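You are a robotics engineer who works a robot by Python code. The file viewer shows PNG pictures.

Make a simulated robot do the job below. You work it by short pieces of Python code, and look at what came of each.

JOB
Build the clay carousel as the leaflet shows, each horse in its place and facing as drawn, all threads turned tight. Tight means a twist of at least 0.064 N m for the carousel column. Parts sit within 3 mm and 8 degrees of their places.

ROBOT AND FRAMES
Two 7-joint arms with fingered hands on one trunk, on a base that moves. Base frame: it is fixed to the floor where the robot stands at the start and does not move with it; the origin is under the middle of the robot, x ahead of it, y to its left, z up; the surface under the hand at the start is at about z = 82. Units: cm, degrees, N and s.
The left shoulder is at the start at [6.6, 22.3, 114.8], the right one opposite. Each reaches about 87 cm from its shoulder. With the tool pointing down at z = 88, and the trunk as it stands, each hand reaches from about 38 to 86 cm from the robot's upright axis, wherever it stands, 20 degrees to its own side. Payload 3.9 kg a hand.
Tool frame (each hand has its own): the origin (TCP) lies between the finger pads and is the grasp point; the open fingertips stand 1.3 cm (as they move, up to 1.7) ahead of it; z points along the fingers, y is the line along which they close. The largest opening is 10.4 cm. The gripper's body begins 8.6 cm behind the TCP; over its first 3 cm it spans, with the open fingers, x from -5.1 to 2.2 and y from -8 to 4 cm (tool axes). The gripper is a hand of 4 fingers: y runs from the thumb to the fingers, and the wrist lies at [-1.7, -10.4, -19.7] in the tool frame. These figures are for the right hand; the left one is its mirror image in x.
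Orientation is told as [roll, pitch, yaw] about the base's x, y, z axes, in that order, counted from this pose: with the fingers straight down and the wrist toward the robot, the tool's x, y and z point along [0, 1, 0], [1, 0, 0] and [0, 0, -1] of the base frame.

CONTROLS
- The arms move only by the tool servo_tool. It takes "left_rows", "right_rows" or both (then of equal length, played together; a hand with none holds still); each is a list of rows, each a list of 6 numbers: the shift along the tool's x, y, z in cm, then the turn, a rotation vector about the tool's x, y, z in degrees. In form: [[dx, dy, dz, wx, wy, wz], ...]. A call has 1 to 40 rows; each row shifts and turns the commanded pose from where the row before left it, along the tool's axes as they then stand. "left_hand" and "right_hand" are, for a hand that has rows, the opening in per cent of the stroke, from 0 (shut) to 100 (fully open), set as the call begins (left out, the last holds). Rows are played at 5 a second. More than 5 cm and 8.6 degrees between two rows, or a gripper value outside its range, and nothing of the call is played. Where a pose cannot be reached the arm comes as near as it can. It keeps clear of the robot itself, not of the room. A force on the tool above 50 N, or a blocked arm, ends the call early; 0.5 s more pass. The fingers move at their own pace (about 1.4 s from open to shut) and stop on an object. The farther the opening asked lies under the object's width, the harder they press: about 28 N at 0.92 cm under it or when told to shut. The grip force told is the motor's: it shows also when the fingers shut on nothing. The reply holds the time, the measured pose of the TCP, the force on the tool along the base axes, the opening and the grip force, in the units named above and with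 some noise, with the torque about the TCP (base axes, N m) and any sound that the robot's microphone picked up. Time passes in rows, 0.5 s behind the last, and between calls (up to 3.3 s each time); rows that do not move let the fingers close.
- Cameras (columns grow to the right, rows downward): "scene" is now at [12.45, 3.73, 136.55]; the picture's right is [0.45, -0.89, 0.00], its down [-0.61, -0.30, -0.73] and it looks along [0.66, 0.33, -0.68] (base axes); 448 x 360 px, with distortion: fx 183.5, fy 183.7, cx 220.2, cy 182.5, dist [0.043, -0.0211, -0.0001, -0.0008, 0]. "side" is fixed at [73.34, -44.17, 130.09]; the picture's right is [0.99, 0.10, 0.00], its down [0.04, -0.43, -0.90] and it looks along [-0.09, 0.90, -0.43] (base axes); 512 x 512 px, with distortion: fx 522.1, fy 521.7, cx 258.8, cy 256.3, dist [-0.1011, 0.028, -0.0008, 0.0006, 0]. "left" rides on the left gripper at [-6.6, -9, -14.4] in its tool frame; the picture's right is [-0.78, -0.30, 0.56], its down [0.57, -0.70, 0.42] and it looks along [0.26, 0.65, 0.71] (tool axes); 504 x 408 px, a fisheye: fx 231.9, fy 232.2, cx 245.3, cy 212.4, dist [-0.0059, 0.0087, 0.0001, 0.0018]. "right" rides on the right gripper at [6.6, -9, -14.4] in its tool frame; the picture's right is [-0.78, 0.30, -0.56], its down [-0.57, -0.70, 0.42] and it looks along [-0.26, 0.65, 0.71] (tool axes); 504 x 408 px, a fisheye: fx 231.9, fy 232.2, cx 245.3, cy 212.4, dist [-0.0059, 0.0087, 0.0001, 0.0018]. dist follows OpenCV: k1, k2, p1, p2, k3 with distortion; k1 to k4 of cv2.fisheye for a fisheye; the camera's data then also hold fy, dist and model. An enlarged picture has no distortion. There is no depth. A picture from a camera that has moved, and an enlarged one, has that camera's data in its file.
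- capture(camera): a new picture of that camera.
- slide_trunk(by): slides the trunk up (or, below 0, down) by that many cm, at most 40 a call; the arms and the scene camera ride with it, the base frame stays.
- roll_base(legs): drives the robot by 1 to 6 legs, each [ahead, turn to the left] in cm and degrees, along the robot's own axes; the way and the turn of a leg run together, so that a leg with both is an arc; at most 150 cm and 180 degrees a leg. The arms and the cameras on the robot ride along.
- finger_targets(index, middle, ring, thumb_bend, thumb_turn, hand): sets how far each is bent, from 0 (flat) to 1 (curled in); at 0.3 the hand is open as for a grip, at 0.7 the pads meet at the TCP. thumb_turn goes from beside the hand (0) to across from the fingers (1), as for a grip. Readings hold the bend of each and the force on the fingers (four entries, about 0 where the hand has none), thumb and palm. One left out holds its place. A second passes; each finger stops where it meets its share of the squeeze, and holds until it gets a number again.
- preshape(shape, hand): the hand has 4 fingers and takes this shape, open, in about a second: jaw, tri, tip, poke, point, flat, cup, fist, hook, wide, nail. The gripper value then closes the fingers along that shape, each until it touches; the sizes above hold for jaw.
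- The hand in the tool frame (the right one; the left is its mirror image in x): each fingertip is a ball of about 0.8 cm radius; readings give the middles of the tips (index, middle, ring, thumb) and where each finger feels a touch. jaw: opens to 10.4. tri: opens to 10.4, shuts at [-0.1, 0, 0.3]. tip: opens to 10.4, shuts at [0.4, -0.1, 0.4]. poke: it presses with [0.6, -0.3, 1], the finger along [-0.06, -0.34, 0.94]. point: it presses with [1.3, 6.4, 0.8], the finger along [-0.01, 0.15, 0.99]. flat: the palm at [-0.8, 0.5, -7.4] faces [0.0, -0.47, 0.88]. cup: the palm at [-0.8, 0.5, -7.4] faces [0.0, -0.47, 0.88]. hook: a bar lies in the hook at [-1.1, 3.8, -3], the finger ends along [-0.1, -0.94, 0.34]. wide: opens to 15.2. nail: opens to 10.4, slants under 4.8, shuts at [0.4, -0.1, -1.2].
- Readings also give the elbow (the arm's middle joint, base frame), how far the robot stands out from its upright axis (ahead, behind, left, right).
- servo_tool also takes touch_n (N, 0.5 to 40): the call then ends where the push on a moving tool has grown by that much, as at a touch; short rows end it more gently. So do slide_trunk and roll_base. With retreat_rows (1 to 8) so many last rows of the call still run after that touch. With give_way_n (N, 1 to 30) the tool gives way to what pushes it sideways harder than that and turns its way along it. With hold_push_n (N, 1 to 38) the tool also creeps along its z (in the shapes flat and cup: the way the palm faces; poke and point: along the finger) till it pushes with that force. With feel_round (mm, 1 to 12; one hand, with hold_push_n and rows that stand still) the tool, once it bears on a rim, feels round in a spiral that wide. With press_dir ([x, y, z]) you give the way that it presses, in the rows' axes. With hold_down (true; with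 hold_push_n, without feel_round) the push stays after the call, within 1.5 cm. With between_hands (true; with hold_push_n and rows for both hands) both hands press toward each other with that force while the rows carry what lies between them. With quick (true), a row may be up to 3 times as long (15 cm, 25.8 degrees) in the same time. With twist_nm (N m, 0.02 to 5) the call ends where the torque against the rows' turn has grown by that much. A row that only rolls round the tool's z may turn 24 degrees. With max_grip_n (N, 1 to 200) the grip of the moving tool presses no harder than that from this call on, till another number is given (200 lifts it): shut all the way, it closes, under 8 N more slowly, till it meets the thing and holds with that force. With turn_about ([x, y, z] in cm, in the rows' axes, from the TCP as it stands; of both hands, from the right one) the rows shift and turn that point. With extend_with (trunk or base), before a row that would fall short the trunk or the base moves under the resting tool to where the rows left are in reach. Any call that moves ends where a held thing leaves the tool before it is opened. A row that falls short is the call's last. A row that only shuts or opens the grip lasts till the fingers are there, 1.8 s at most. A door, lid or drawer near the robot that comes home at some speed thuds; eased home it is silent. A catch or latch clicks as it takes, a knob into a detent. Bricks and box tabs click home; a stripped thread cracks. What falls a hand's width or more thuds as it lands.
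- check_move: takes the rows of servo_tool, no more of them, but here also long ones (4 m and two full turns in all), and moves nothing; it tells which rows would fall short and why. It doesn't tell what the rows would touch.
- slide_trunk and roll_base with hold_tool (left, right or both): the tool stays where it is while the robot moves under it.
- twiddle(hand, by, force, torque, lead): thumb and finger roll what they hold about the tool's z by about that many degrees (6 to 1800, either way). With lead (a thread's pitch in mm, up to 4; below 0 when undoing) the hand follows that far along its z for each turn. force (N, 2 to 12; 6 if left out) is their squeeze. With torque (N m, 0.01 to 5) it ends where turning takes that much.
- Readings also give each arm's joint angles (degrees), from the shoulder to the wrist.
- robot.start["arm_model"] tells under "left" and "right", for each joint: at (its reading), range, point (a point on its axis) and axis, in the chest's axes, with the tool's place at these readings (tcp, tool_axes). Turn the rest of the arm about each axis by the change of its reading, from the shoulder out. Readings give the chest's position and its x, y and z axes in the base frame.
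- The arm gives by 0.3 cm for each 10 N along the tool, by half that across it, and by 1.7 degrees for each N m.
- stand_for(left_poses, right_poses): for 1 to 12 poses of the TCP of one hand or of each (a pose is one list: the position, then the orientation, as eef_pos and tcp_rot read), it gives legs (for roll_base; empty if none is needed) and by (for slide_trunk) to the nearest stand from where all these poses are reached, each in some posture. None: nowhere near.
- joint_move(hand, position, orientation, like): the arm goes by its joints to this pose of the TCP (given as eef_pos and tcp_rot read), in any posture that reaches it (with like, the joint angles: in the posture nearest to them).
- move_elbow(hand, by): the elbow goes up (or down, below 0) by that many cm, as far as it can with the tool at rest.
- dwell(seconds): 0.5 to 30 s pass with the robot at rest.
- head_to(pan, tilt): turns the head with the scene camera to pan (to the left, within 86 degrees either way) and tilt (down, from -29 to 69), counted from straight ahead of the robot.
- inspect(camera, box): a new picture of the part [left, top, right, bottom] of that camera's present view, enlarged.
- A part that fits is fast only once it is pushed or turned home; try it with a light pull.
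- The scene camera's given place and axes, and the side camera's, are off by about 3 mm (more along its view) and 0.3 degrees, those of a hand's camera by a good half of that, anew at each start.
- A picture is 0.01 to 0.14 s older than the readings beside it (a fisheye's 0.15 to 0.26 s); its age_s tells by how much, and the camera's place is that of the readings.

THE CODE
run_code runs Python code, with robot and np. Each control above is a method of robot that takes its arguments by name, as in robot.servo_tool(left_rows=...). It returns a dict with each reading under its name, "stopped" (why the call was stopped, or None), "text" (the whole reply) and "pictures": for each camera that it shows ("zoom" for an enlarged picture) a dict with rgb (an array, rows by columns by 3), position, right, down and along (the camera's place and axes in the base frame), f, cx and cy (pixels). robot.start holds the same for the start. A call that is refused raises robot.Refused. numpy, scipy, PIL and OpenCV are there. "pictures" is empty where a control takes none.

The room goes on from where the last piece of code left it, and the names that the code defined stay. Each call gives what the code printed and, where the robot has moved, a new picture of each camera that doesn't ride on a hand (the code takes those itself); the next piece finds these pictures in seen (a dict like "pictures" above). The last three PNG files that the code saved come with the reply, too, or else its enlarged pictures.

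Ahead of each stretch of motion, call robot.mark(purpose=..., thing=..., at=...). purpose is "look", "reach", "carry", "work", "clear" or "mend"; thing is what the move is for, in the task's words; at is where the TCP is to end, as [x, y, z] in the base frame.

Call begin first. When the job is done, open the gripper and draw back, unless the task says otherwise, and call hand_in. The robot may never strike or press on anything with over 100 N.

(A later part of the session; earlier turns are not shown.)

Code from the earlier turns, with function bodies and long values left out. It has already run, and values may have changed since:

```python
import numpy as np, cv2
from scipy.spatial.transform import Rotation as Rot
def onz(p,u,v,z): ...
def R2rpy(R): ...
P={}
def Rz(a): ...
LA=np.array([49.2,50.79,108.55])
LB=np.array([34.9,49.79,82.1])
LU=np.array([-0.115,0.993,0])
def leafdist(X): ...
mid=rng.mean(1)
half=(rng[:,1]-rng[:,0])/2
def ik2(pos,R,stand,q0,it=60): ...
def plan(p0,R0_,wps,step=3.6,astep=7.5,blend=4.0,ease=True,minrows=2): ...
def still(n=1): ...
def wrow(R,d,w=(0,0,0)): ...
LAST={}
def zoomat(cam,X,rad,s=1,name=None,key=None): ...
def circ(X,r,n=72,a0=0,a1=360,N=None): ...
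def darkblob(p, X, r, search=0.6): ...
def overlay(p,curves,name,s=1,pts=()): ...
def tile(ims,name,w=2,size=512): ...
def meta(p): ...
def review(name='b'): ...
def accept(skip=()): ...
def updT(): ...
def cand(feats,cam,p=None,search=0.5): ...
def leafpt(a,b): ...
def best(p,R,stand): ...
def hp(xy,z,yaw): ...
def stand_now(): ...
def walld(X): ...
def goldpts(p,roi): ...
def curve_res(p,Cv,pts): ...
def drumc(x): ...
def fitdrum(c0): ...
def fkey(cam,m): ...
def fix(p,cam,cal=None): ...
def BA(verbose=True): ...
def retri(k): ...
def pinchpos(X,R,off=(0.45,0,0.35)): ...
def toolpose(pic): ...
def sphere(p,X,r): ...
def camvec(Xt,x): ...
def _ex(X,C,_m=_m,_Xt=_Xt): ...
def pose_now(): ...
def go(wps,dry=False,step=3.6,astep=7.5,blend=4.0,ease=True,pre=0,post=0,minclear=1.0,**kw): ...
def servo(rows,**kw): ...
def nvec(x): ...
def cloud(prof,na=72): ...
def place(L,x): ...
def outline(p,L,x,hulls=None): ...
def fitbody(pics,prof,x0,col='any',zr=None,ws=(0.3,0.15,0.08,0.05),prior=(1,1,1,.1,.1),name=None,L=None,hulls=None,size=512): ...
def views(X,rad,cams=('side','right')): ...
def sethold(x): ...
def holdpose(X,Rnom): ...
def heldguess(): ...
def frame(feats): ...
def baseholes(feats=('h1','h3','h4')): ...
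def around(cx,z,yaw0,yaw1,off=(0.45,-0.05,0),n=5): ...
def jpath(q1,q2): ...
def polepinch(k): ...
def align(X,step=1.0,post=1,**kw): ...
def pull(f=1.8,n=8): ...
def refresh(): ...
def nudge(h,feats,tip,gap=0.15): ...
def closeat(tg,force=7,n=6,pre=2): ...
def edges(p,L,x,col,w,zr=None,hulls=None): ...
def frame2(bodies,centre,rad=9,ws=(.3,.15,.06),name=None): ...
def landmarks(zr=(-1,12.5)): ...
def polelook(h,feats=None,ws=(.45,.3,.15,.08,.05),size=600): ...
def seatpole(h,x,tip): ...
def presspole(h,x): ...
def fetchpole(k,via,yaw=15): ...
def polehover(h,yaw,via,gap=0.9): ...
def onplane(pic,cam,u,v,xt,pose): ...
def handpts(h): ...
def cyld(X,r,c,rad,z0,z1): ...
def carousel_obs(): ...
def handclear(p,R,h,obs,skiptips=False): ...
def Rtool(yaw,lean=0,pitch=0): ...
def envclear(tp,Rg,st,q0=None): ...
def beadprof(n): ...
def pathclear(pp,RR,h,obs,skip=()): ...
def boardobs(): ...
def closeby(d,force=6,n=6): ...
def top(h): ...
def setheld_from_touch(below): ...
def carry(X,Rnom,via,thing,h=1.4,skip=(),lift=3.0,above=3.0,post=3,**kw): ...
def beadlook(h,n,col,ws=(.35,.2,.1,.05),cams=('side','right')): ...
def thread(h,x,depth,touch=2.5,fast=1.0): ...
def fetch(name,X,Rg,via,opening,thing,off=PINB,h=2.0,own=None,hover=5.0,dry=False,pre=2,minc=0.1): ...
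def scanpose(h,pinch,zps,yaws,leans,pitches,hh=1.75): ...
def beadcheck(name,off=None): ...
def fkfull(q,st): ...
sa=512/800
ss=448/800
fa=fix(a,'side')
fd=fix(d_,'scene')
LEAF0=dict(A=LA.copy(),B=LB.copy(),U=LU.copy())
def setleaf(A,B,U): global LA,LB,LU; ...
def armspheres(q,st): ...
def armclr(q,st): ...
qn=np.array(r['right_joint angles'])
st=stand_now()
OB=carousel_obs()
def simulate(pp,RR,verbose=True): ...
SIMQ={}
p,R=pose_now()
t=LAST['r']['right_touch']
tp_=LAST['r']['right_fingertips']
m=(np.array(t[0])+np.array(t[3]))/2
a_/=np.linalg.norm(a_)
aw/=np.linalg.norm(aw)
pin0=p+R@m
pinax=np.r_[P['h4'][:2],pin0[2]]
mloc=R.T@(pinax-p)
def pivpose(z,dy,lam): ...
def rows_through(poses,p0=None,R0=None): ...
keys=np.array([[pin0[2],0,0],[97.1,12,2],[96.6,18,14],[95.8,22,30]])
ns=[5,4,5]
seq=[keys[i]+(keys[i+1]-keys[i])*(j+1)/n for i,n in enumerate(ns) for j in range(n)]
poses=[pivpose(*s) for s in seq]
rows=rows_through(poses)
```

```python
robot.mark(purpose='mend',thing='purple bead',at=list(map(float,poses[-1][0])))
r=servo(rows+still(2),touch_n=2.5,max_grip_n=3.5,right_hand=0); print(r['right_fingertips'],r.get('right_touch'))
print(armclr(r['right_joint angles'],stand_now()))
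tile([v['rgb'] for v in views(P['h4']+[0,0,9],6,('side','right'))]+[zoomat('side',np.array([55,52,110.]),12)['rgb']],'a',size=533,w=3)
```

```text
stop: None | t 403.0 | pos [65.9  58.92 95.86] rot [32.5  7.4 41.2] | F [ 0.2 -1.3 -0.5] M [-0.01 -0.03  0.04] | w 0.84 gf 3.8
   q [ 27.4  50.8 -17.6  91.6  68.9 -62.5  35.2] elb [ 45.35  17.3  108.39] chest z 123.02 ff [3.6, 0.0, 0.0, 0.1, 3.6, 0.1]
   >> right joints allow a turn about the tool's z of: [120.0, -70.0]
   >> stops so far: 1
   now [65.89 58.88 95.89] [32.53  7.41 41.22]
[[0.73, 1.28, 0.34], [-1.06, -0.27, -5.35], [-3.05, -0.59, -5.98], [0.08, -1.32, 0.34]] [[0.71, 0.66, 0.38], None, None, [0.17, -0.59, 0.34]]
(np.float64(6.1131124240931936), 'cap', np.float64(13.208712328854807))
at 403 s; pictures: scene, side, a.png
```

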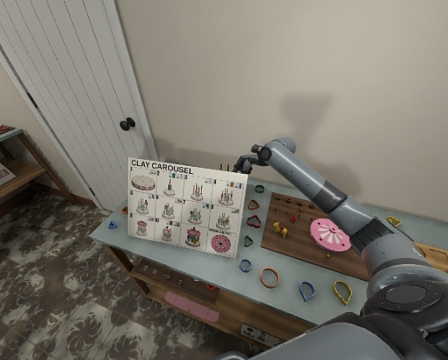

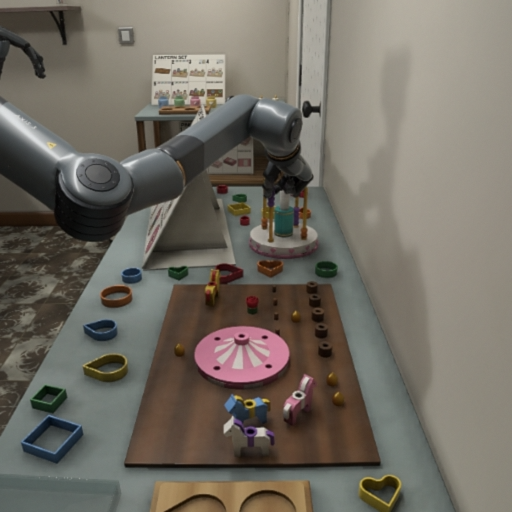

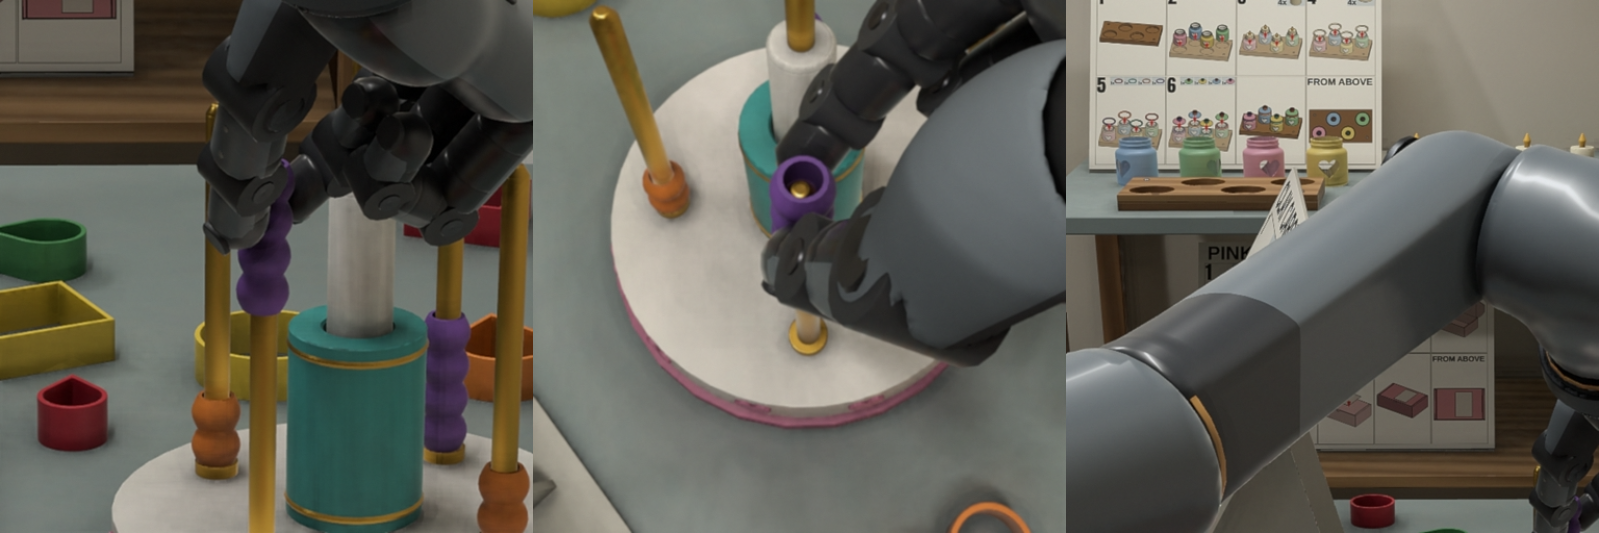

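```python
frame2(landmarks(),P['c']+[0,0,7],11)
vs=views(P['c']+[0,0,7],9,('side','right'))
tile([overlay(v,[P[h]+np.linspace(0,11.97,13)[:,None]*[0,0,1] for h in ('h1','h2','h3','h4')]+[P['c']+np.linspace(6,14.9,10)[:,None]*[0,0,1]],None) for v in vs],'a',size=800,w=2)
p,R=pose_now()
for dz in (0,1,2,3,3.8,4.4):
    print(dz,{k:round(float(v),2) for k,v in handclear(p-[0,0,dz],R,2.0,OB).items()})
```

```text
frame2 [ 0.01 -0.03  0.09 -0.01 -0.03 -0.07] n [160, 257, 5, 75, 190, 136] med 0.013
0 {'h1': 5.29, 'h2': 6.45, 'h3': 2.43, 'h4': 0.82, 'col': 1.48, 'pin': 1.6, 'drum': 4.42}
1 {'h1': 5.29, 'h2': 6.3, 'h3': 1.8, 'h4': 0.82, 'col': 1.12, 'pin': 1.6, 'drum': 3.44}
2 {'h1': 5.29, 'h2': 6.21, 'h3': 1.43, 'h4': 0.82, 'col': 0.98, 'pin': 1.6, 'drum': 2.49}
3 {'h1': 5.29, 'h2': 6.19, 'h3': 1.2, 'h4': 0.82, 'col': 0.98, 'pin': 1.6, 'drum': 1.57}
3.8 {'h1': 5.29, 'h2': 6.19, 'h3': 1.06, 'h4': 0.82, 'col': 0.98, 'pin': 1.6, 'drum': 0.91}
4.4 {'h1': 5.29, 'h2': 6.19, 'h3': 0.99, 'h4': 0.82, 'col': 0.98, 'pin': 1.6, 'drum': 0.52}
at 403 s; pictures: a.png
```

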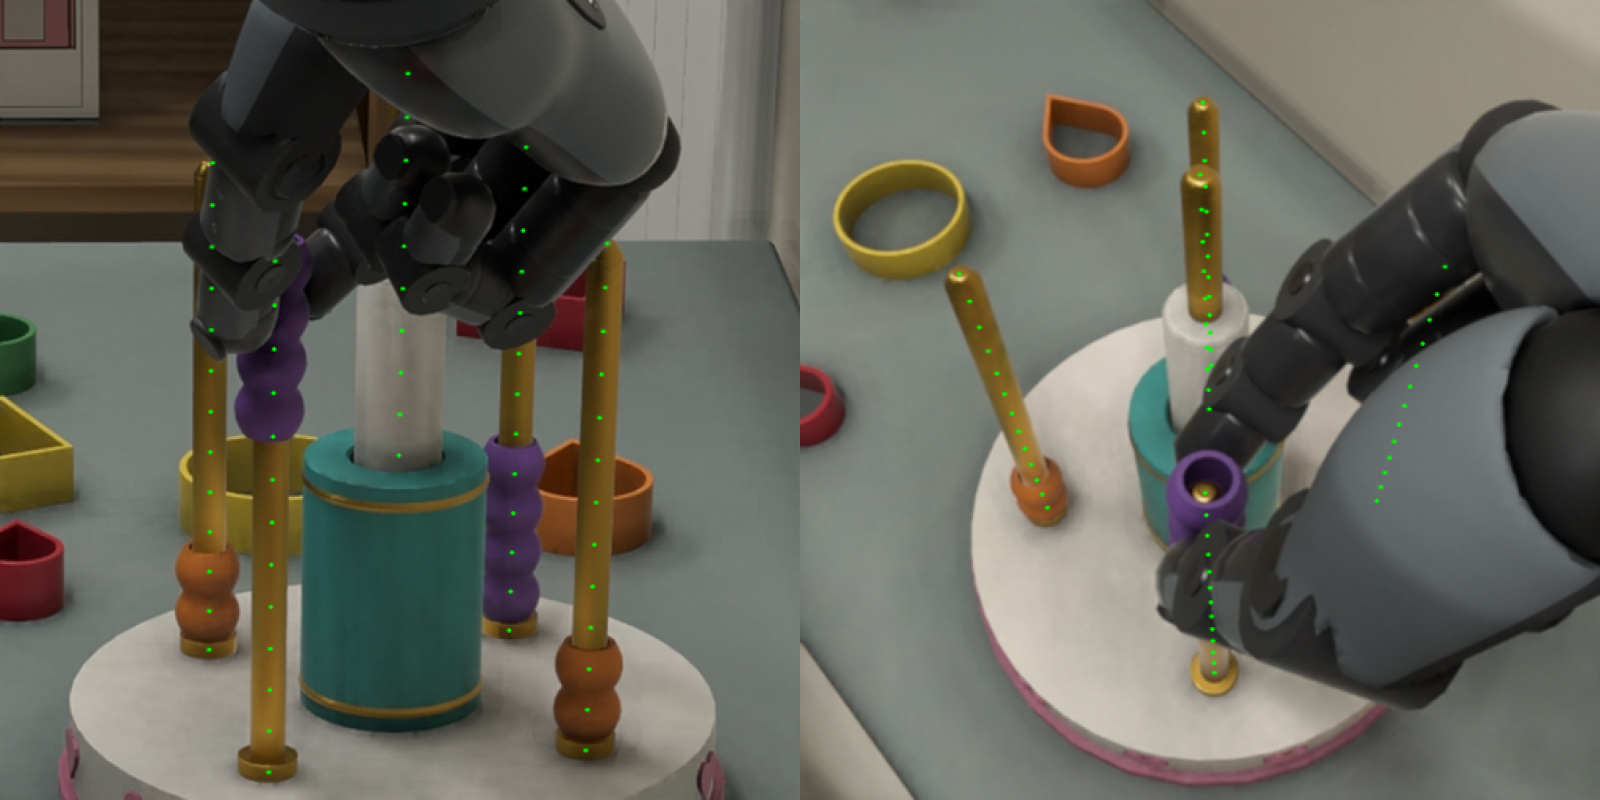

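```python
p,R=pose_now(); pe=p-[0,0,3.8]
print(simulate(np.linspace(p,pe,6),[R]*6))
robot.mark(purpose='carry',thing='purple bead',at=list(map(float,pe)))
r=servo([wrow(R,[0,0,-3.8/7])]*7,touch_n=2.5); print(r['right_fingertips'],r.get('right_touch'))
tile([v['rgb'] for v in views(P['h4']+[0,0,6],6,('side','right'))],'a',size=560,w=2)
print('strut',onz(fa,132*sa,322*sa,82.4),onz(fa,640*sa,296*sa,82.4))
print('green',onz(fa,308*sa,436*sa,84),'red',onz(fa,650*sa,430*sa,84),'ring',onz(fd,657*ss,513*ss,83.8))
```

```text
sim: leaflet arm 4.5 (cap) hand 9.2 wall 9.3 margin 52 [ 26.  49. -19.  88.  68. -59.  32.] elb [ 45.  18. 107.]
4.490668814995923
stop: None | t 405.0 | pos [65.79 58.76 92.04] rot [32.5  7.5 41.1] | F [-0.3  0.2 -0.1] M [-0.02  0.    0.02] | w 0.84 gf 3.3
   q [ 25.8  48.7 -19.1  88.9  67.6 -59.1  32.7] elb [ 44.59  17.38 107.06] chest z 123.02 ff [4.0, 0.0, 0.0, 0.0, 3.7, 0.0]
   >> right joints allow a turn about the tool's z of: [110.0, -70.0]
   >> stops so far: 1
   now [65.82 58.73 92.1 ] [32.49  7.5  41.09]
[[0.73, 1.28, 0.34], [-1.06, -0.27, -5.35], [-3.05, -0.59, -5.98], [0.08, -1.32, 0.34]] [[0.58, 0.59, 0.4], None, None, [0.18, -0.61, 0.27]]
strut [39.82 56.32 82.4 ] [55.82 60.04 82.4 ]
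green [48.3  45.74 84.  ] red [58.16 47.16 84.  ] ring [39.58 44.04 83.8 ]
at 405 s; pictures: scene, side, a.png
```

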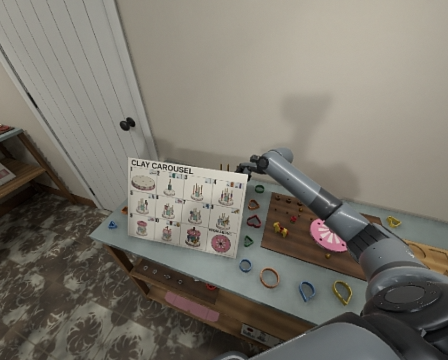

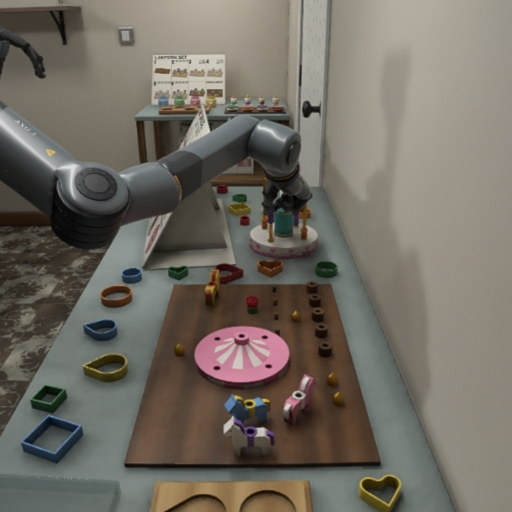

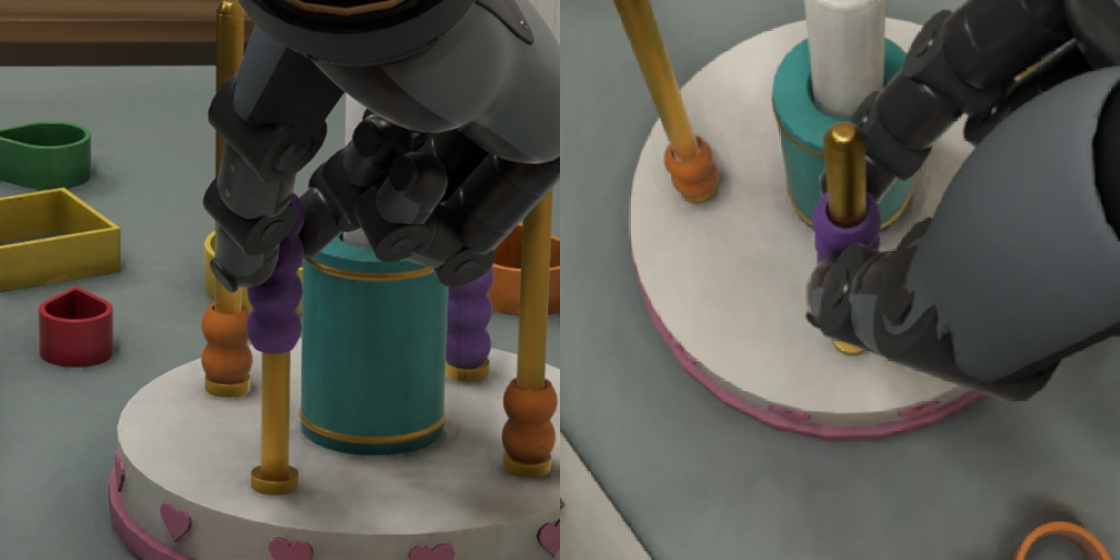

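```python
hp=handpts(1.0); print(type(hp), [np.shape(o) for o in hp] if isinstance(hp,tuple) else np.shape(hp))
HP=np.c_[hp[0],hp[1]] if isinstance(hp,tuple) else np.array(hp)
print(HP[:, :4].round(1).tolist() if len(HP)<130 else HP[::3,:4].round(1).tolist())
```

```text
<class 'numpy.ndarray'> (129, 4)
[[0.2, -3.0, -9.5, 1.5], [0.2, -3.0, -8.8, 1.4], [0.1, -3.0, -8.1, 1.4], [0.1, -3.0, -7.4, 1.4], [0.1, -3.1, -6.7, 1.3], [0.0, -3.1, -6.0, 1.2], [0.0, -3.1, -5.3, 1.2], [0.0, -3.1, -5.3, 1.2], [0.0, -2.9, -4.7, 1.2], [0.0, -2.7, -4.2, 1.1], [0.0, -2.5, -3.6, 1.1], [0.0, -2.3, -3.0, 1.1], [0.0, -2.1, -2.4, 1.0], [0.0, -1.9, -1.9, 1.0], [0.0, -1.9, -1.9, 1.0], [0.0, -1.8, -1.5, 1.0], [0.0, -1.6, -1.2, 1.0], [0.0, -1.5, -0.8, 0.9], [0.0, -1.3, -0.5, 0.9], [0.0, -1.2, -0.1, 0.9], [0.0, -1.0, 0.2, 0.9], [1.2, 3.3, -8.1, 1.0], [1.2, 3.2, -7.4, 1.0], [1.2, 3.2, -6.7, 1.0], [1.2, 3.2, -5.9, 1.0], [1.1, 3.1, -5.2, 1.0], [1.1, 3.0, -4.5, 0.9], [1.0, 3.0, -3.8, 0.9], [1.0, 3.0, -3.8, 0.9], [1.0, 2.8, -3.4, 0.9], [1.0, 2.6, -2.9, 0.9], [1.0, 2.4, -2.5, 0.9], [1.0, 2.2, -2.1, 0.9], [0.9, 2.0, -1.6, 0.9], [0.9, 1.8, -1.2, 0.9], [0.9, 1.8, -1.2, 0.9], [0.9, 1.7, -0.9, 0.9], [0.9, 1.6, -0.7, 0.8], [0.8, 1.4, -0.4, 0.8], [0.8, 1.2, -0.2, 0.8], [0.8, 1.1, 0.1, 0.8], [0.8, 1.0, 0.4, 0.8], [-1.1, 3.4, -8.1, 1.0], [-1.1, 3.3, -7.3, 1.0], [-1.1, 3.2, -6.5, 1.0], [-1.1, 3.0, -5.8, 0.9], [-1.1, 2.9, -5.0, 0.9], [-1.1, 2.8, -4.2, 0.9], [-1.1, 2.7, -3.4, 0.9], [-1.1, 2.7, -3.4, 0.9], [-1.1, 2.2, -3.4, 0.9], [-1.1, 1.7, -3.4, 0.9], [-1.1, 1.2, -3.4, 0.9], [-1.1, 0.7, -3.4, 0.9], [-1.1, 0.2, -3.4, 0.9], [-1.1, -0.3, -3.4, 0.8], [-1.1, -0.3, -3.4, 0.8], [-1.1, -0.3, -3.8, 0.8], [-1.1, -0.3, -4.1, 0.8], [-1.1, -0.3, -4.5, 0.8], [-1.1, -0.3, -4.9, 0.8], [-1.1, -0.3, -5.2, 0.8], [-1.1, -0.2, -5.6, 0.8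], [-3.3, 2.9, -8.0, 1.0], [-3.3, 2.8, -7.2, 1.0], [-3.2, 2.7, -6.5, 1.0], [-3.2, 2.6, -5.7, 1.0], [-3.2, 2.6, -5.0, 0.9], [-3.1, 2.5, -4.2, 0.9], [-3.1, 2.4, -3.4, 0.9], [-3.1, 2.4, -3.4, 0.9], [-3.1, 1.9, -3.5, 0.9], [-3.1, 1.4, -3.6, 0.9], [-3.0, 1.0, -3.7, 0.9], [-3.0, 0.5, -3.8, 0.9], [-3.0, -0.0, -3.8, 0.9], [-3.0, -0.5, -3.9, 0.9], [-3.0, -0.5, -3.9, 0.9], [-3.0, -0.5, -4.3, 0.9], [-3.0, -0.5, -4.7, 0.8], [-3.0, -0.5, -5.2, 0.8], [-3.0, -0.5, -5.6, 0.8], [-3.0, -0.5, -6.0, 0.8], [-3.0, -0.5, -6.4, 0.8], [-3.2, -5.1, -11.8, 1.2], [-3.2, -4.1, -11.2, 1.2], [-3.2, -3.0, -10.7, 1.2], [-3.2, -2.0, -10.2, 1.2], [-3.2, -1.0, -9.6, 1.2], [-3.2, -0.0, -9.1, 1.2], [-3.2, 1.0, -8.5, 1.2], [-3.2, 2.0, -8.0, 1.2], [-3.2, 3.0, -7.5, 1.2], [-2.1, -5.1, -11.8, 1.2], [-2.1, -4.1, -11.2, 1.2], [-2.1, -3.0, -10.7, 1.2], [-2.1, -2.0, -10.2, 1.2], [-2.1, -1.0, -9.6, 1.2], [-2.1, -0.0, -9.1, 1.2], [-2.1, 1.0, -8.5, 1.2], [-2.1, 2.0, -8.0, 1.2], [-2.1, 3.0, -7.5, 1.2], [-1.0, -5.1, -11.8, 1.2], [-1.0, -4.1, -11.2, 1.2], [-1.0, -3.0, -10.7, 1.2], [-1.0, -2.0, -10.2, 1.2], [-1.0, -1.0, -9.6, 1.2], [-1.0, -0.0, -9.1, 1.2], [-1.0, 1.0, -8.5, 1.2], [-1.0, 2.0, -8.0, 1.2], [-1.0, 3.0, -7.5, 1.2], [0.0, -5.1, -11.8, 1.2], [0.0, -4.1, -11.2, 1.2], [0.0, -3.0, -10.7, 1.2], [0.0, -2.0, -10.2, 1.2], [0.0, -1.0, -9.6, 1.2], [0.0, -0.0, -9.1, 1.2], [0.0, 1.0, -8.5, 1.2], [0.0, 2.0, -8.0, 1.2], [0.0, 3.0, -7.5, 1.2], [1.1, -5.1, -11.8, 1.2], [1.1, -4.1, -11.2, 1.2], [1.1, -3.0, -10.7, 1.2], [1.1, -2.0, -10.2, 1.2], [1.1, -1.0, -9.6, 1.2], [1.1, -0.0, -9.1, 1.2], [1.1, 1.0, -8.5, 1.2], [1.1, 2.0, -8.0, 1.2], [1.1, 3.0, -7.5, 1.2]]
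at 405 s; pictures: none, as the robot has not moved
```

```python
def handleaf(p,R,h=0.9):
    H=handpts(h); X=p+H[:,:3]@R.T; d=leafdist(X)-H[:,3]-0.3; i=d.argmin(); return d[i],H[i,:3].round(1),X[:,2].min()
Nh=np.array([-LU[1],LU[0],0]); Q=LB+(LA-LB)*(91-82.1)/26.45+2.5*LU; print(Q,Nh)
qn=np.array(LAST['r']['right_joint angles'])
for yaw,lean,pitch in ((103,38,-25),(90,38,-20),(80,38,-15),(70,36,-15),(80,38,-30),(70,36,-30),(60,36,-30)):
    Rg=Rtool(yaw,lean,pitch); tp=pinchpos(Q-Nh*4,Rg,[.4,0,.3]); q_,e,pts=ik2(tp,Rg,st,qn,60)
    S,N=armspheres(q_,st); dl=leafdist(S[:,:3])-S[:,3]
    tp2=tp+Nh*8; q2,e2,pts2=ik2(tp2,Rg,st,q_,60); S2,_=armspheres(q2,st)
    print(yaw,lean,pitch,R2rpy(Rg).round(),'hand',handleaf(tp+Nh*2,Rg),'arm %.1f'%dl.min(),N[dl.argmin()],'low %.1f %.1f'%((S[:,2]-S[:,3]).min(),(S2[:,2]-S2[:,3]).min()),q_.round(),q2.round(),pts2[3].round())
```

```text
[44.71 51.2  91.  ] [-0.97 -0.22  0.  ]
103 38 -25 [ 41. -19.  87.] hand (np.float64(0.33914676935935334), array([0.8, 0.8, 0.4]), np.float64(90.47306807580671)) arm 8.6 j7 low 93.5 92.9 [  5.  41.  -1.  99. 105. -75. -29.] [ -8.  41.  -1. 117. 102. -69. -25.] [ 33.   7. 101.]
90 38 -20 [ 40. -16.  77.] hand (np.float64(0.38502527144486326), array([ 1.1,  1. , -8.5]), np.float64(90.53472003103674)) arm 8.1 j7 low 93.6 93.6 [ -1.  43.  -1. 108.  98. -65. -19.] [-14.  42.  -1. 124.  93. -60. -14.] [ 31.   5. 102.]
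80 38 -15 [ 39. -12.  71.] hand (np.float64(0.15135306159213618), array([ 1.1,  1. , -8.5]), np.float64(90.59803882554479)) arm 7.6 j7 low 94.6 95.0 [ -4.  46.  -3. 114.  92. -58.  -8.] [-17.  46.  -3. 129.  85. -53.  -3.] [ 31.   3. 103.]
70 36 -15 [ 37. -12.  61.] hand (np.float64(-0.2687608661078866), array([ 0. , -1.9, -1.9]), np.float64(90.60503886386364)) arm 7.6 j7 low 96.1 96.5 [-10.  51.  -5. 122.  81. -44.   4.] [-23.  49.  -7. 135.  69. -40.  11.] [ 30.   1. 105.]
80 38 -30 [ 42. -23.  60.] hand (np.float64(0.036774744830235184), array([ 0. , -1.9, -1.9]), np.float64(90.41355216846048)) arm 9.3 j7 low 92.3 92.8 [-14.  37.   2. 118.  92. -48. -16.] [-27.  32.   1. 132.  84. -46. -15.] [ 23.   3. 100.]
70 36 -30 [ 40. -24.  51.] hand (np.float64(-0.4294388477845596), array([ 0. , -1.9, -1.9]), np.float64(90.41563429021602)) arm 9.1 j7 low 93.9 93.9 [-19.  52.  -8. 125.  81. -23.   0.] [-29.  60. -18. 135.  46.  -7.  30.] [ 31.  -2. 109.]
60 36 -30 [ 40. -24.  41.] hand (np.float64(-0.862523220970945), array([ 0. , -1.9, -1.9]), np.float64(90.41563429021602)) arm 9.1 j7 low 93.9 92.7 [-23.  49. -15. 127.  37. -14.  38.] [-34.  49. -21. 131.  -6.  -7.  72.] [ 26.  -2. 106.]
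at 405 s; pictures: none, as the robot has not moved
```

```python
p,R=pose_now()
Rp=Rtool(90,40,-20); tp=pinchpos(Q-Nh*4,Rp,[.4,0,.3])
p1=p+[0,0,7.2]
from scipy.spatial.transform import Slerp
sl=lambda Ra,Rb,s: Slerp([0,1],Rot.from_matrix([Ra,Rb]))(s).as_matrix()
wps=[(np.array([63,51,100.]),sl(R,Rp,.35)),(np.array([54.5,48.5,93.5]),sl(R,Rp,.9)),(tp,Rp)]
rows2,pp,RR=plan(p1,R,wps,3.0,7.5,3.0)
print(simulate(list(np.linspace(p,p1,4))+list(pp),[R]*4+list(RR))); pathclear(pp,RR,1.9,{**carousel_obs(),**boardobs()})
print(min(handleaf(a_,b_,1.5)[0] for a_,b_ in zip(pp,RR)),len(rows2))
rows1,_,_=plan(p,R,[(p1,R)],step=2.2)
print(robot.check_move(right_rows=rows1+rows2)['text'].split('\n')[0])
```

```text
sim: leaflet arm 4.4 (cap) hand -0.3 wall 9.4 margin 37 [ -1.  44.  -2. 107. 101. -65. -19.] elb [ 36.   9. 102.]
-0.3102489360137817
   hand clearance 1.93 (h4)
2.25402470518344 11
every row is in reach
at 405 s; pictures: scene, side
```

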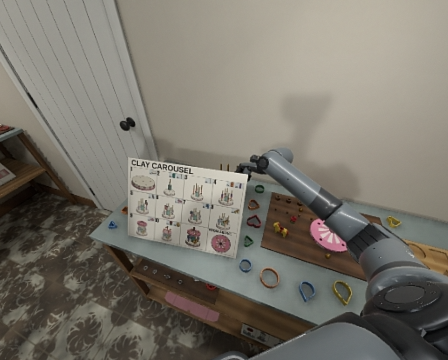

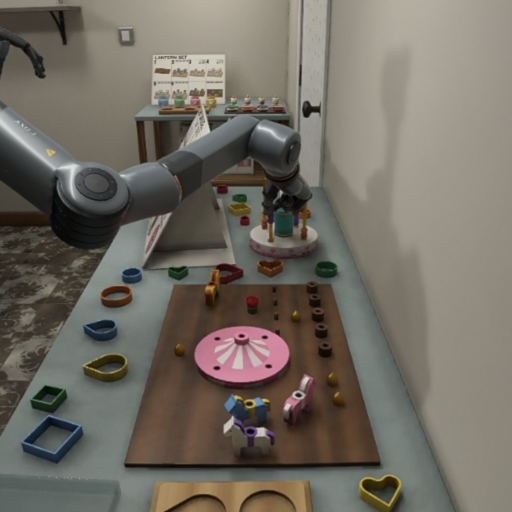

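```python
robot.mark(purpose='clear',thing='purple bead',at=list(map(float,p1)))
r=servo(still(3)+rows1,right_hand=20)
robot.mark(purpose='mend',thing='leaflet stand',at=list(map(float,tp)))
p,R=pose_now(); rows2,pp,RR=plan(p,R,wps,3.0,7.5,3.0)
r=servo(rows2+still(1),right_hand=0,max_grip_n=6)
tile([zoomat('side',np.array([56,55,92.]),17)['rgb'],zoomat('right',Q,9)['rgb']],'a',size=700,w=2)
```

```text
stop: None | t 408.1 | pos [65.92 58.93 99.32] rot [32.4  7.5 41.3] | F [-0.4  0.6 -0.4] M [ 0.03 -0.03  0.  ] | w 1.9 gf 0.1
   q [ 29.3  52.3 -15.8  93.5  69.9 -66.   37.1] elb [ 46.07  17.14 109.38] chest z 123.02 ff [0.0, 0.1, 0.0, 0.0, 0.1, 0.1]
   >> right joints allow a turn about the tool's z of: [120.0, -80.0]
   >> stops so far: 1
   now [65.93 58.9  99.34] [32.47  7.5  41.25]
stop: None | t 411.0 | pos [49.2  51.96 90.94] rot [ 41.9 -15.2  76.6] | F [ 0.4  0.4 -0.2] M [-0.04 -0.02 -0.01] | w 0.0 gf 5.6
   q [ -0.8  43.2  -1.  107.4 100.2 -65.  -18.3] elb [ 36.03   9.38 101.87] chest z 122.81 ff [0.0, 0.1, 0.1, 0.0, 0.1, 0.1]
   >> right joints allow a turn about the tool's z of: [180.0, -150.0]
   >> stops so far: 1
   now [49.23 51.9  90.93] [ 41.9  -15.16  76.55]
at 411 s; pictures: scene, side, a.png
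```

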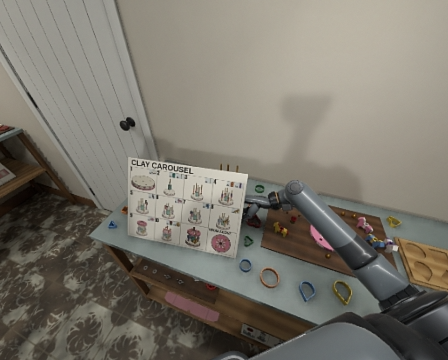

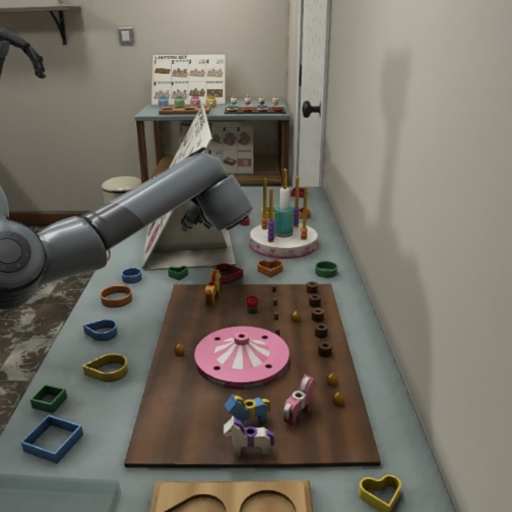

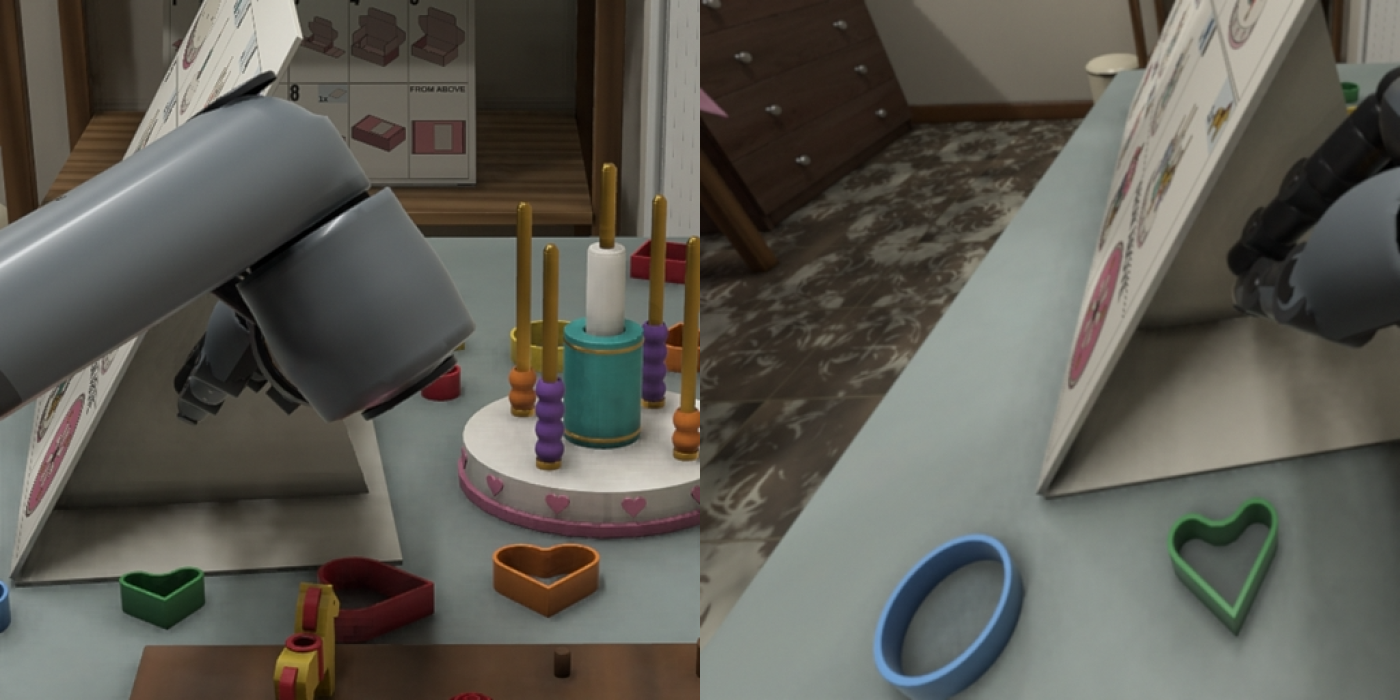

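```python
p,R=pose_now(); dv=np.array([-1,0.08,0]); dv/=np.linalg.norm(dv)
simulate(np.linspace(p,p+dv*6.2,6),[R]*6)
robot.mark(purpose='mend',thing='leaflet stand',at=list(map(float,p+dv*6.2)))
r=servo([wrow(R,dv*6.2/13)]*13+still(2),touch_n=12)
print(r.get('right_mean force'),r.get('right_touch'))
a=zoomat('side',np.array([46,50,83.]),12); d_=zoomat('scene',np.array([40,70,95.]),28); e_=zoomat('right',np.array([42,49,85.]),10)
L0=[LEAF0['A']+np.linspace(0,42,22)[:,None]*LEAF0['U'],LEAF0['A']+np.linspace(0,1,15)[:,None]*(LEAF0['B']-LEAF0['A']),LEAF0['B']+np.linspace(0,42,22)[:,None]*LEAF0['U']]
tile([overlay(fix(a,'side'),L0,None),overlay(fix(d_,'scene'),L0,None),overlay(fix(e_,'right'),L0,None)],'a',size=800,w=2)
```

```text
sim: leaflet arm 5.4 (j7) hand -4.3 wall 22.0 margin 25 [ -8.  43.  -4. 119.  95. -59. -13.] elb [ 33.   7. 101.]
stop: None | t 414.7 | pos [42.81 52.46 91.01] rot [ 41.8 -15.2  76.5] | F [0.3 0.6 0.5] M [ 0.03 -0.01 -0.02] | w 0.0 gf 5.9
   q [ -8.1  42.5  -3.9 119.4  94.3 -59.2 -12.8] elb [ 33.67   7.   101.39] chest z 122.81 ff [0.1, 0.0, 0.0, 0.0, 0.0, 0.0]
   >> right joints allow a turn about the tool's z of: [160.0, -170.0]
   >> stops so far: 1
   now [42.85 52.51 91.03] [ 41.84 -15.22  76.49]
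[-0.58, 0.04, -0.4] None
at 415 s; pictures: scene, side, a.png
```

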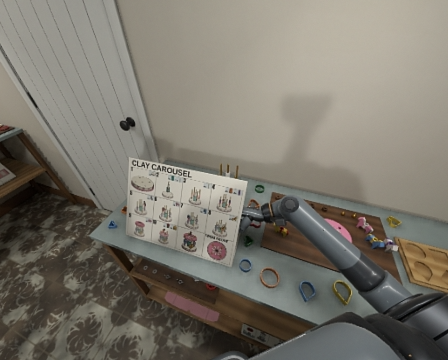

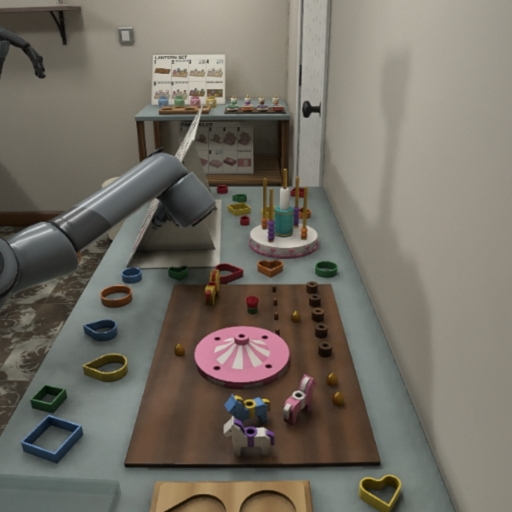

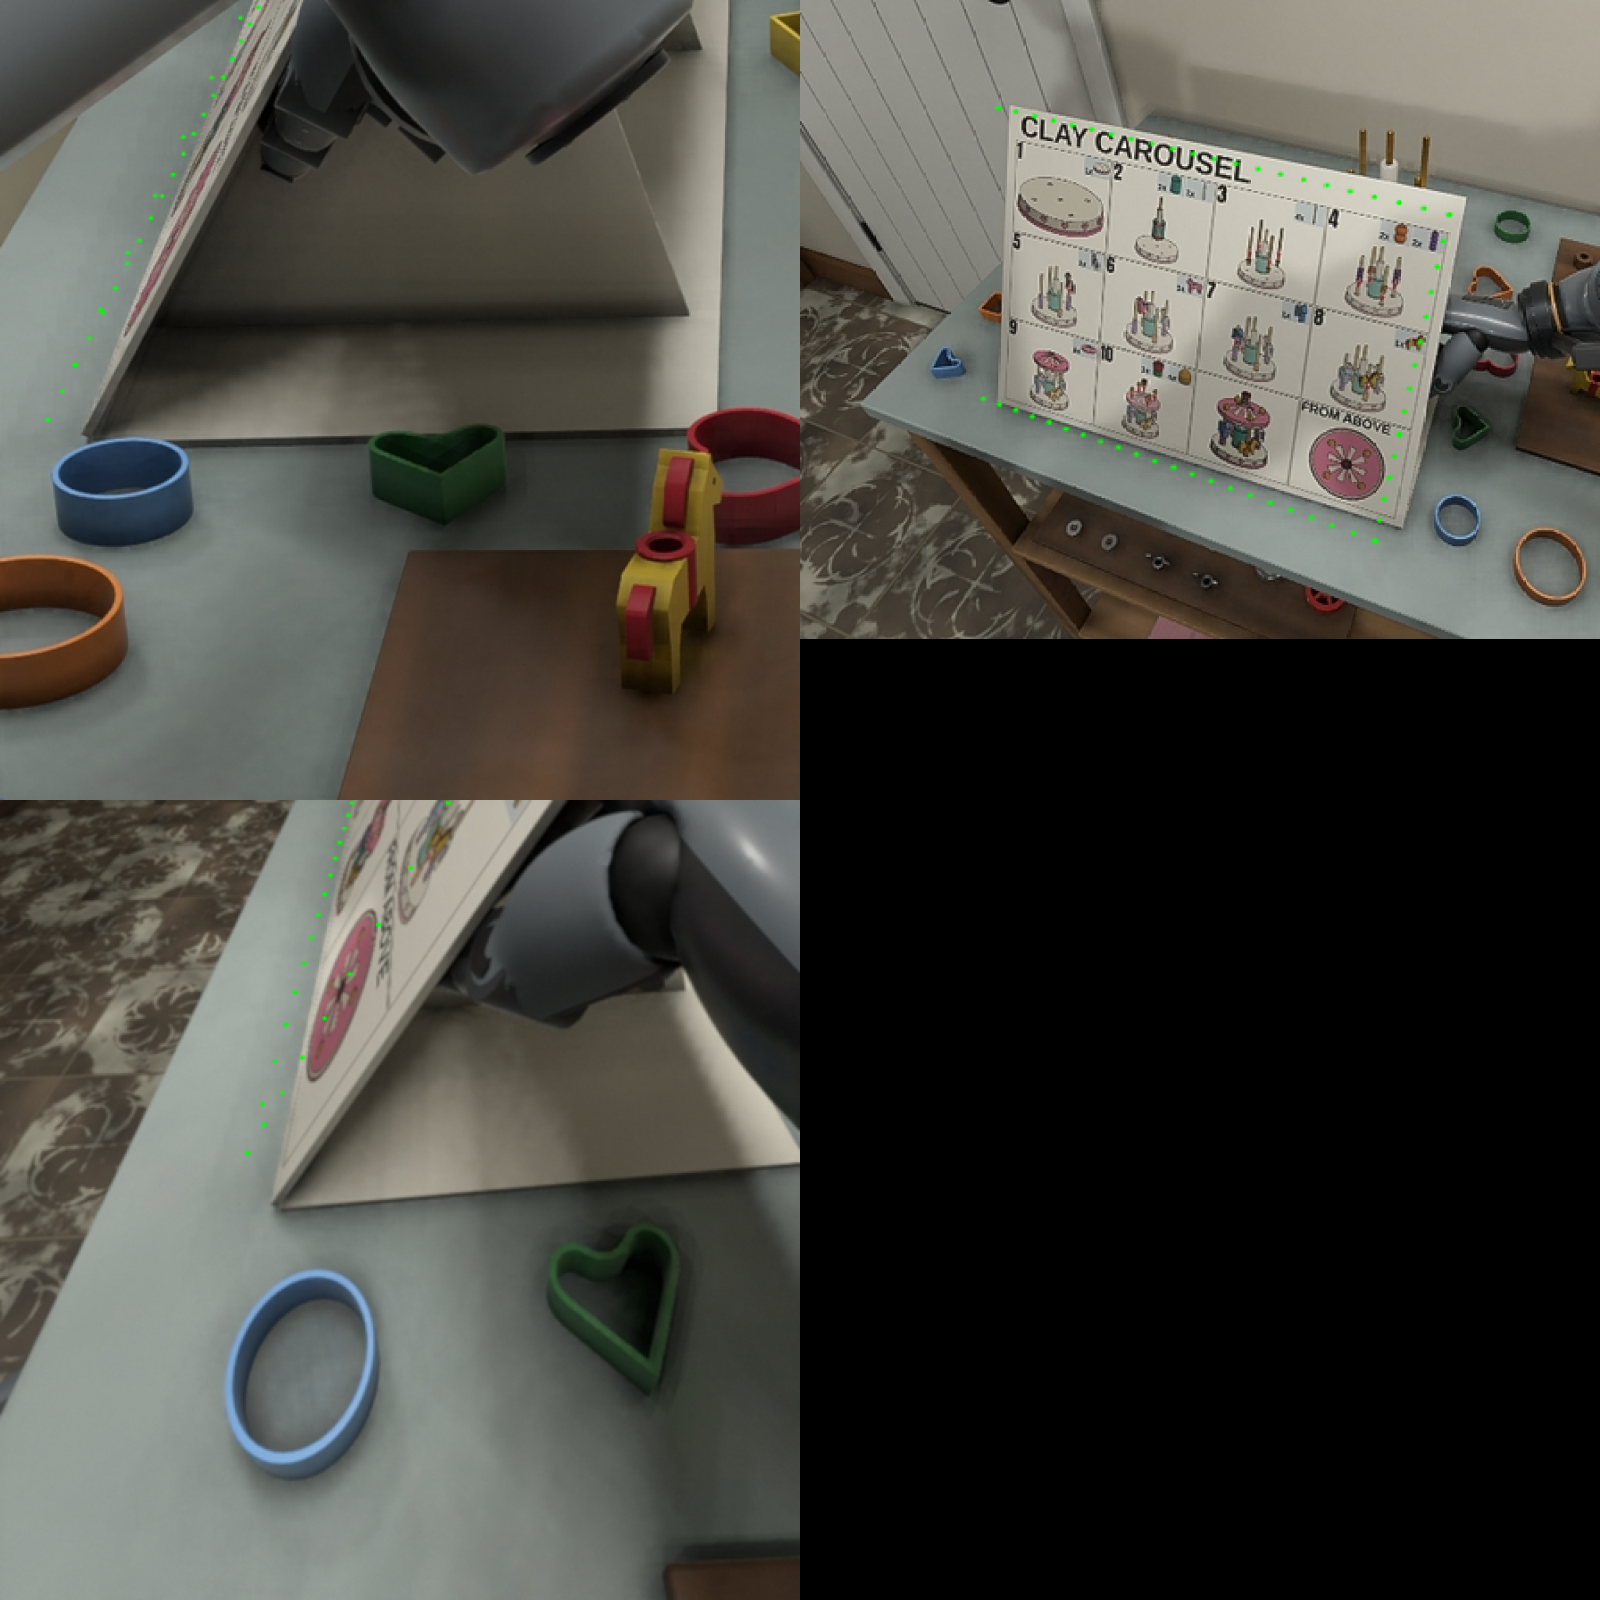

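```python
p,R=pose_now(); dv=np.array([-1,0.2,0]); dv/=np.linalg.norm(dv)
robot.mark(purpose='mend',thing='leaflet stand',at=list(map(float,p+dv*2.7)))
r=servo([wrow(R,dv*2.7/6)]*6+still(1),touch_n=12)
a=zoomat('side',np.array([44,50,83.]),12); d_=zoomat('scene',np.array([40,70,95.]),28)
tile([overlay(fix(a,'side'),L0,None),overlay(fix(d_,'scene'),L0,None)],'a',size=800,w=2)
```

```text
stop: None | t 418.8 | pos [40.3  53.08 90.9 ] rot [ 41.8 -15.2  76.5] | F [-0.2 -0.5 -0.4] M [ 0.01 -0.01 -0.01] | w 0.0 gf 5.9
   q [-10.3  41.9  -6.2 123.5  90.6 -56.7 -10.4] elb [ 32.54   6.63 101.31] chest z 122.81 ff [0.1, 0.0, 0.1, 0.1, 0.0, 0.1]
   >> right joints allow a turn about the tool's z of: [160.0, -180.0]
   >> stops so far: 1
   now [40.24 53.09 90.91] [ 41.85 -15.2   76.51]
at 419 s; pictures: scene, side, a.png
```

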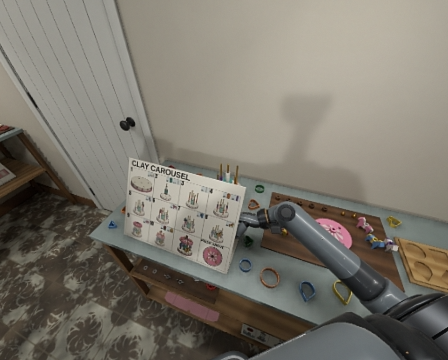

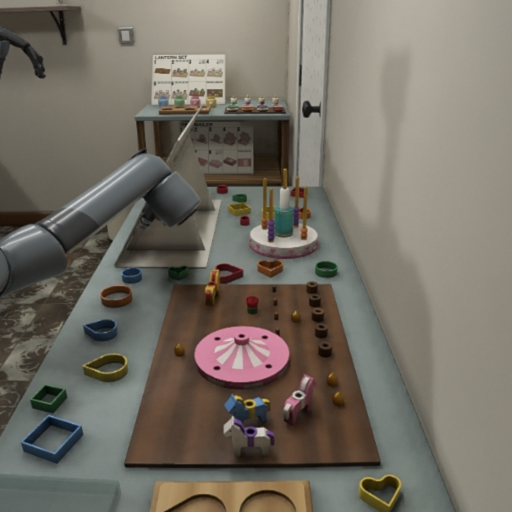

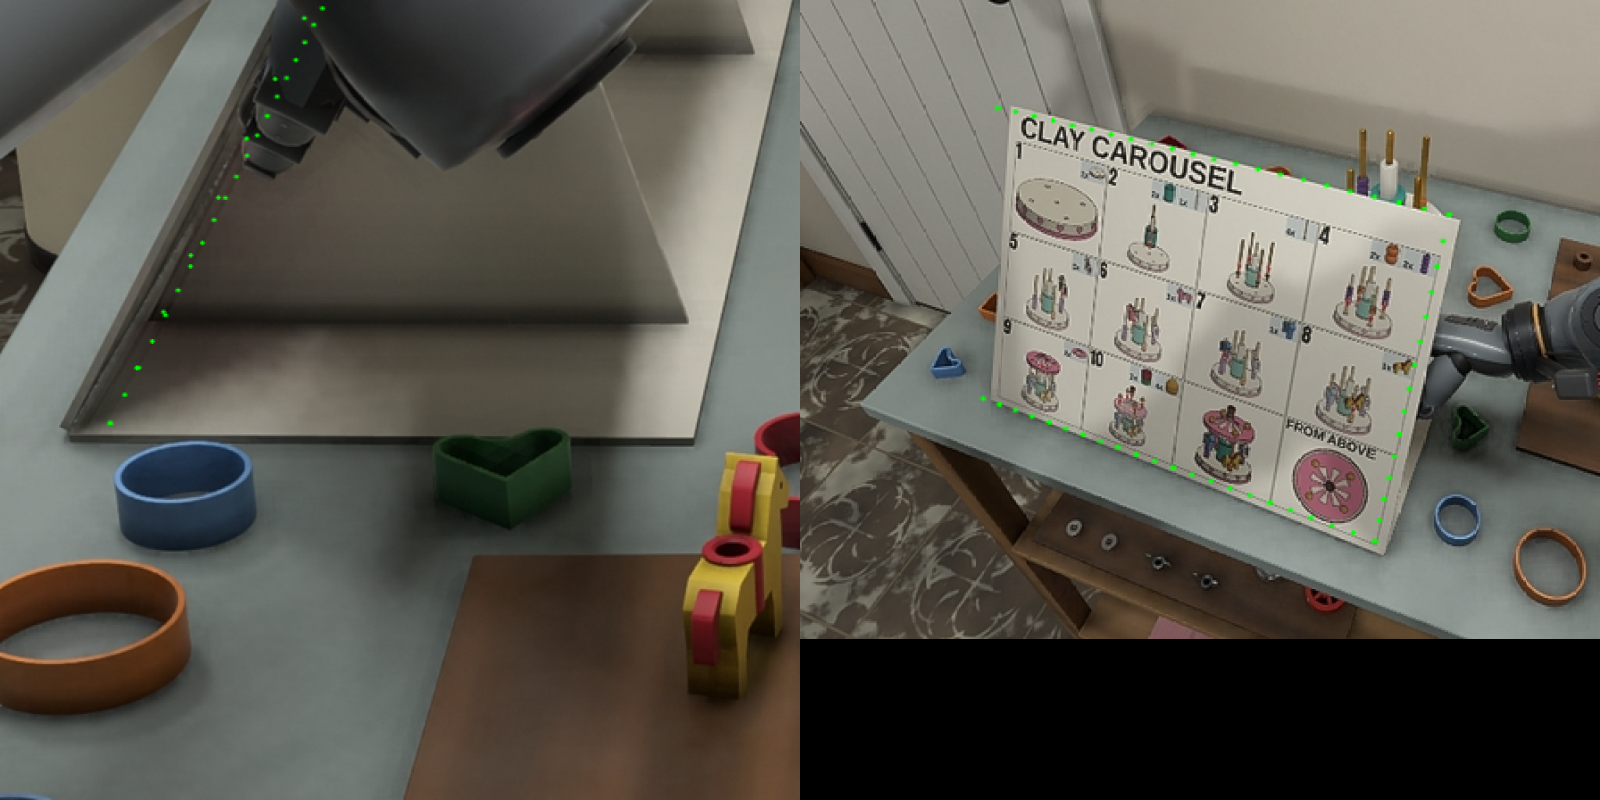

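```python
fd=fix(d_,'scene'); fa=fix(a,'side')
tn=onz(fd,660*ss,219*ss,108.55); tf=onz(fd,211*ss,106*ss,108.55); bn=onz(fd,584*ss,554*ss,82.2); bf=onz(fd,191*ss,400*ss,82.2)
print(tn,tf,bn,bf,onz(fa,62*sa,427*sa,82.5),onz(fa,695*sa,438*sa,82.35))
U=(tf-tn)+(bf-bn); U[2]=0
setleaf(tn+[0.3,0,0],np.r_[bn[:2],82.1]+[0.2,0,0],U); print(LA,LB,LU)
ims=[]
for n in ('white','blue','pink','yellow'):
    ims+= [zoomat('side',P[n]-[0,0,1],4.5)['rgb'],zoomat('scene',P[n]-[0,0,1],5)['rgb']]
tile(ims,'a',size=420,w=4)
```

```text
[ 49.05  49.79 108.55] [ 45.02  91.42 108.55] [34.21 48.5  82.2 ] [30.25 90.43 82.2 ] [33.89 48.56 82.5 ] [53.08 50.1  82.35]
[ 49.35  49.79 108.55] [34.41 48.5  82.1 ] [-0.1  1.   0. ]
at 422 s; pictures: a.png
```

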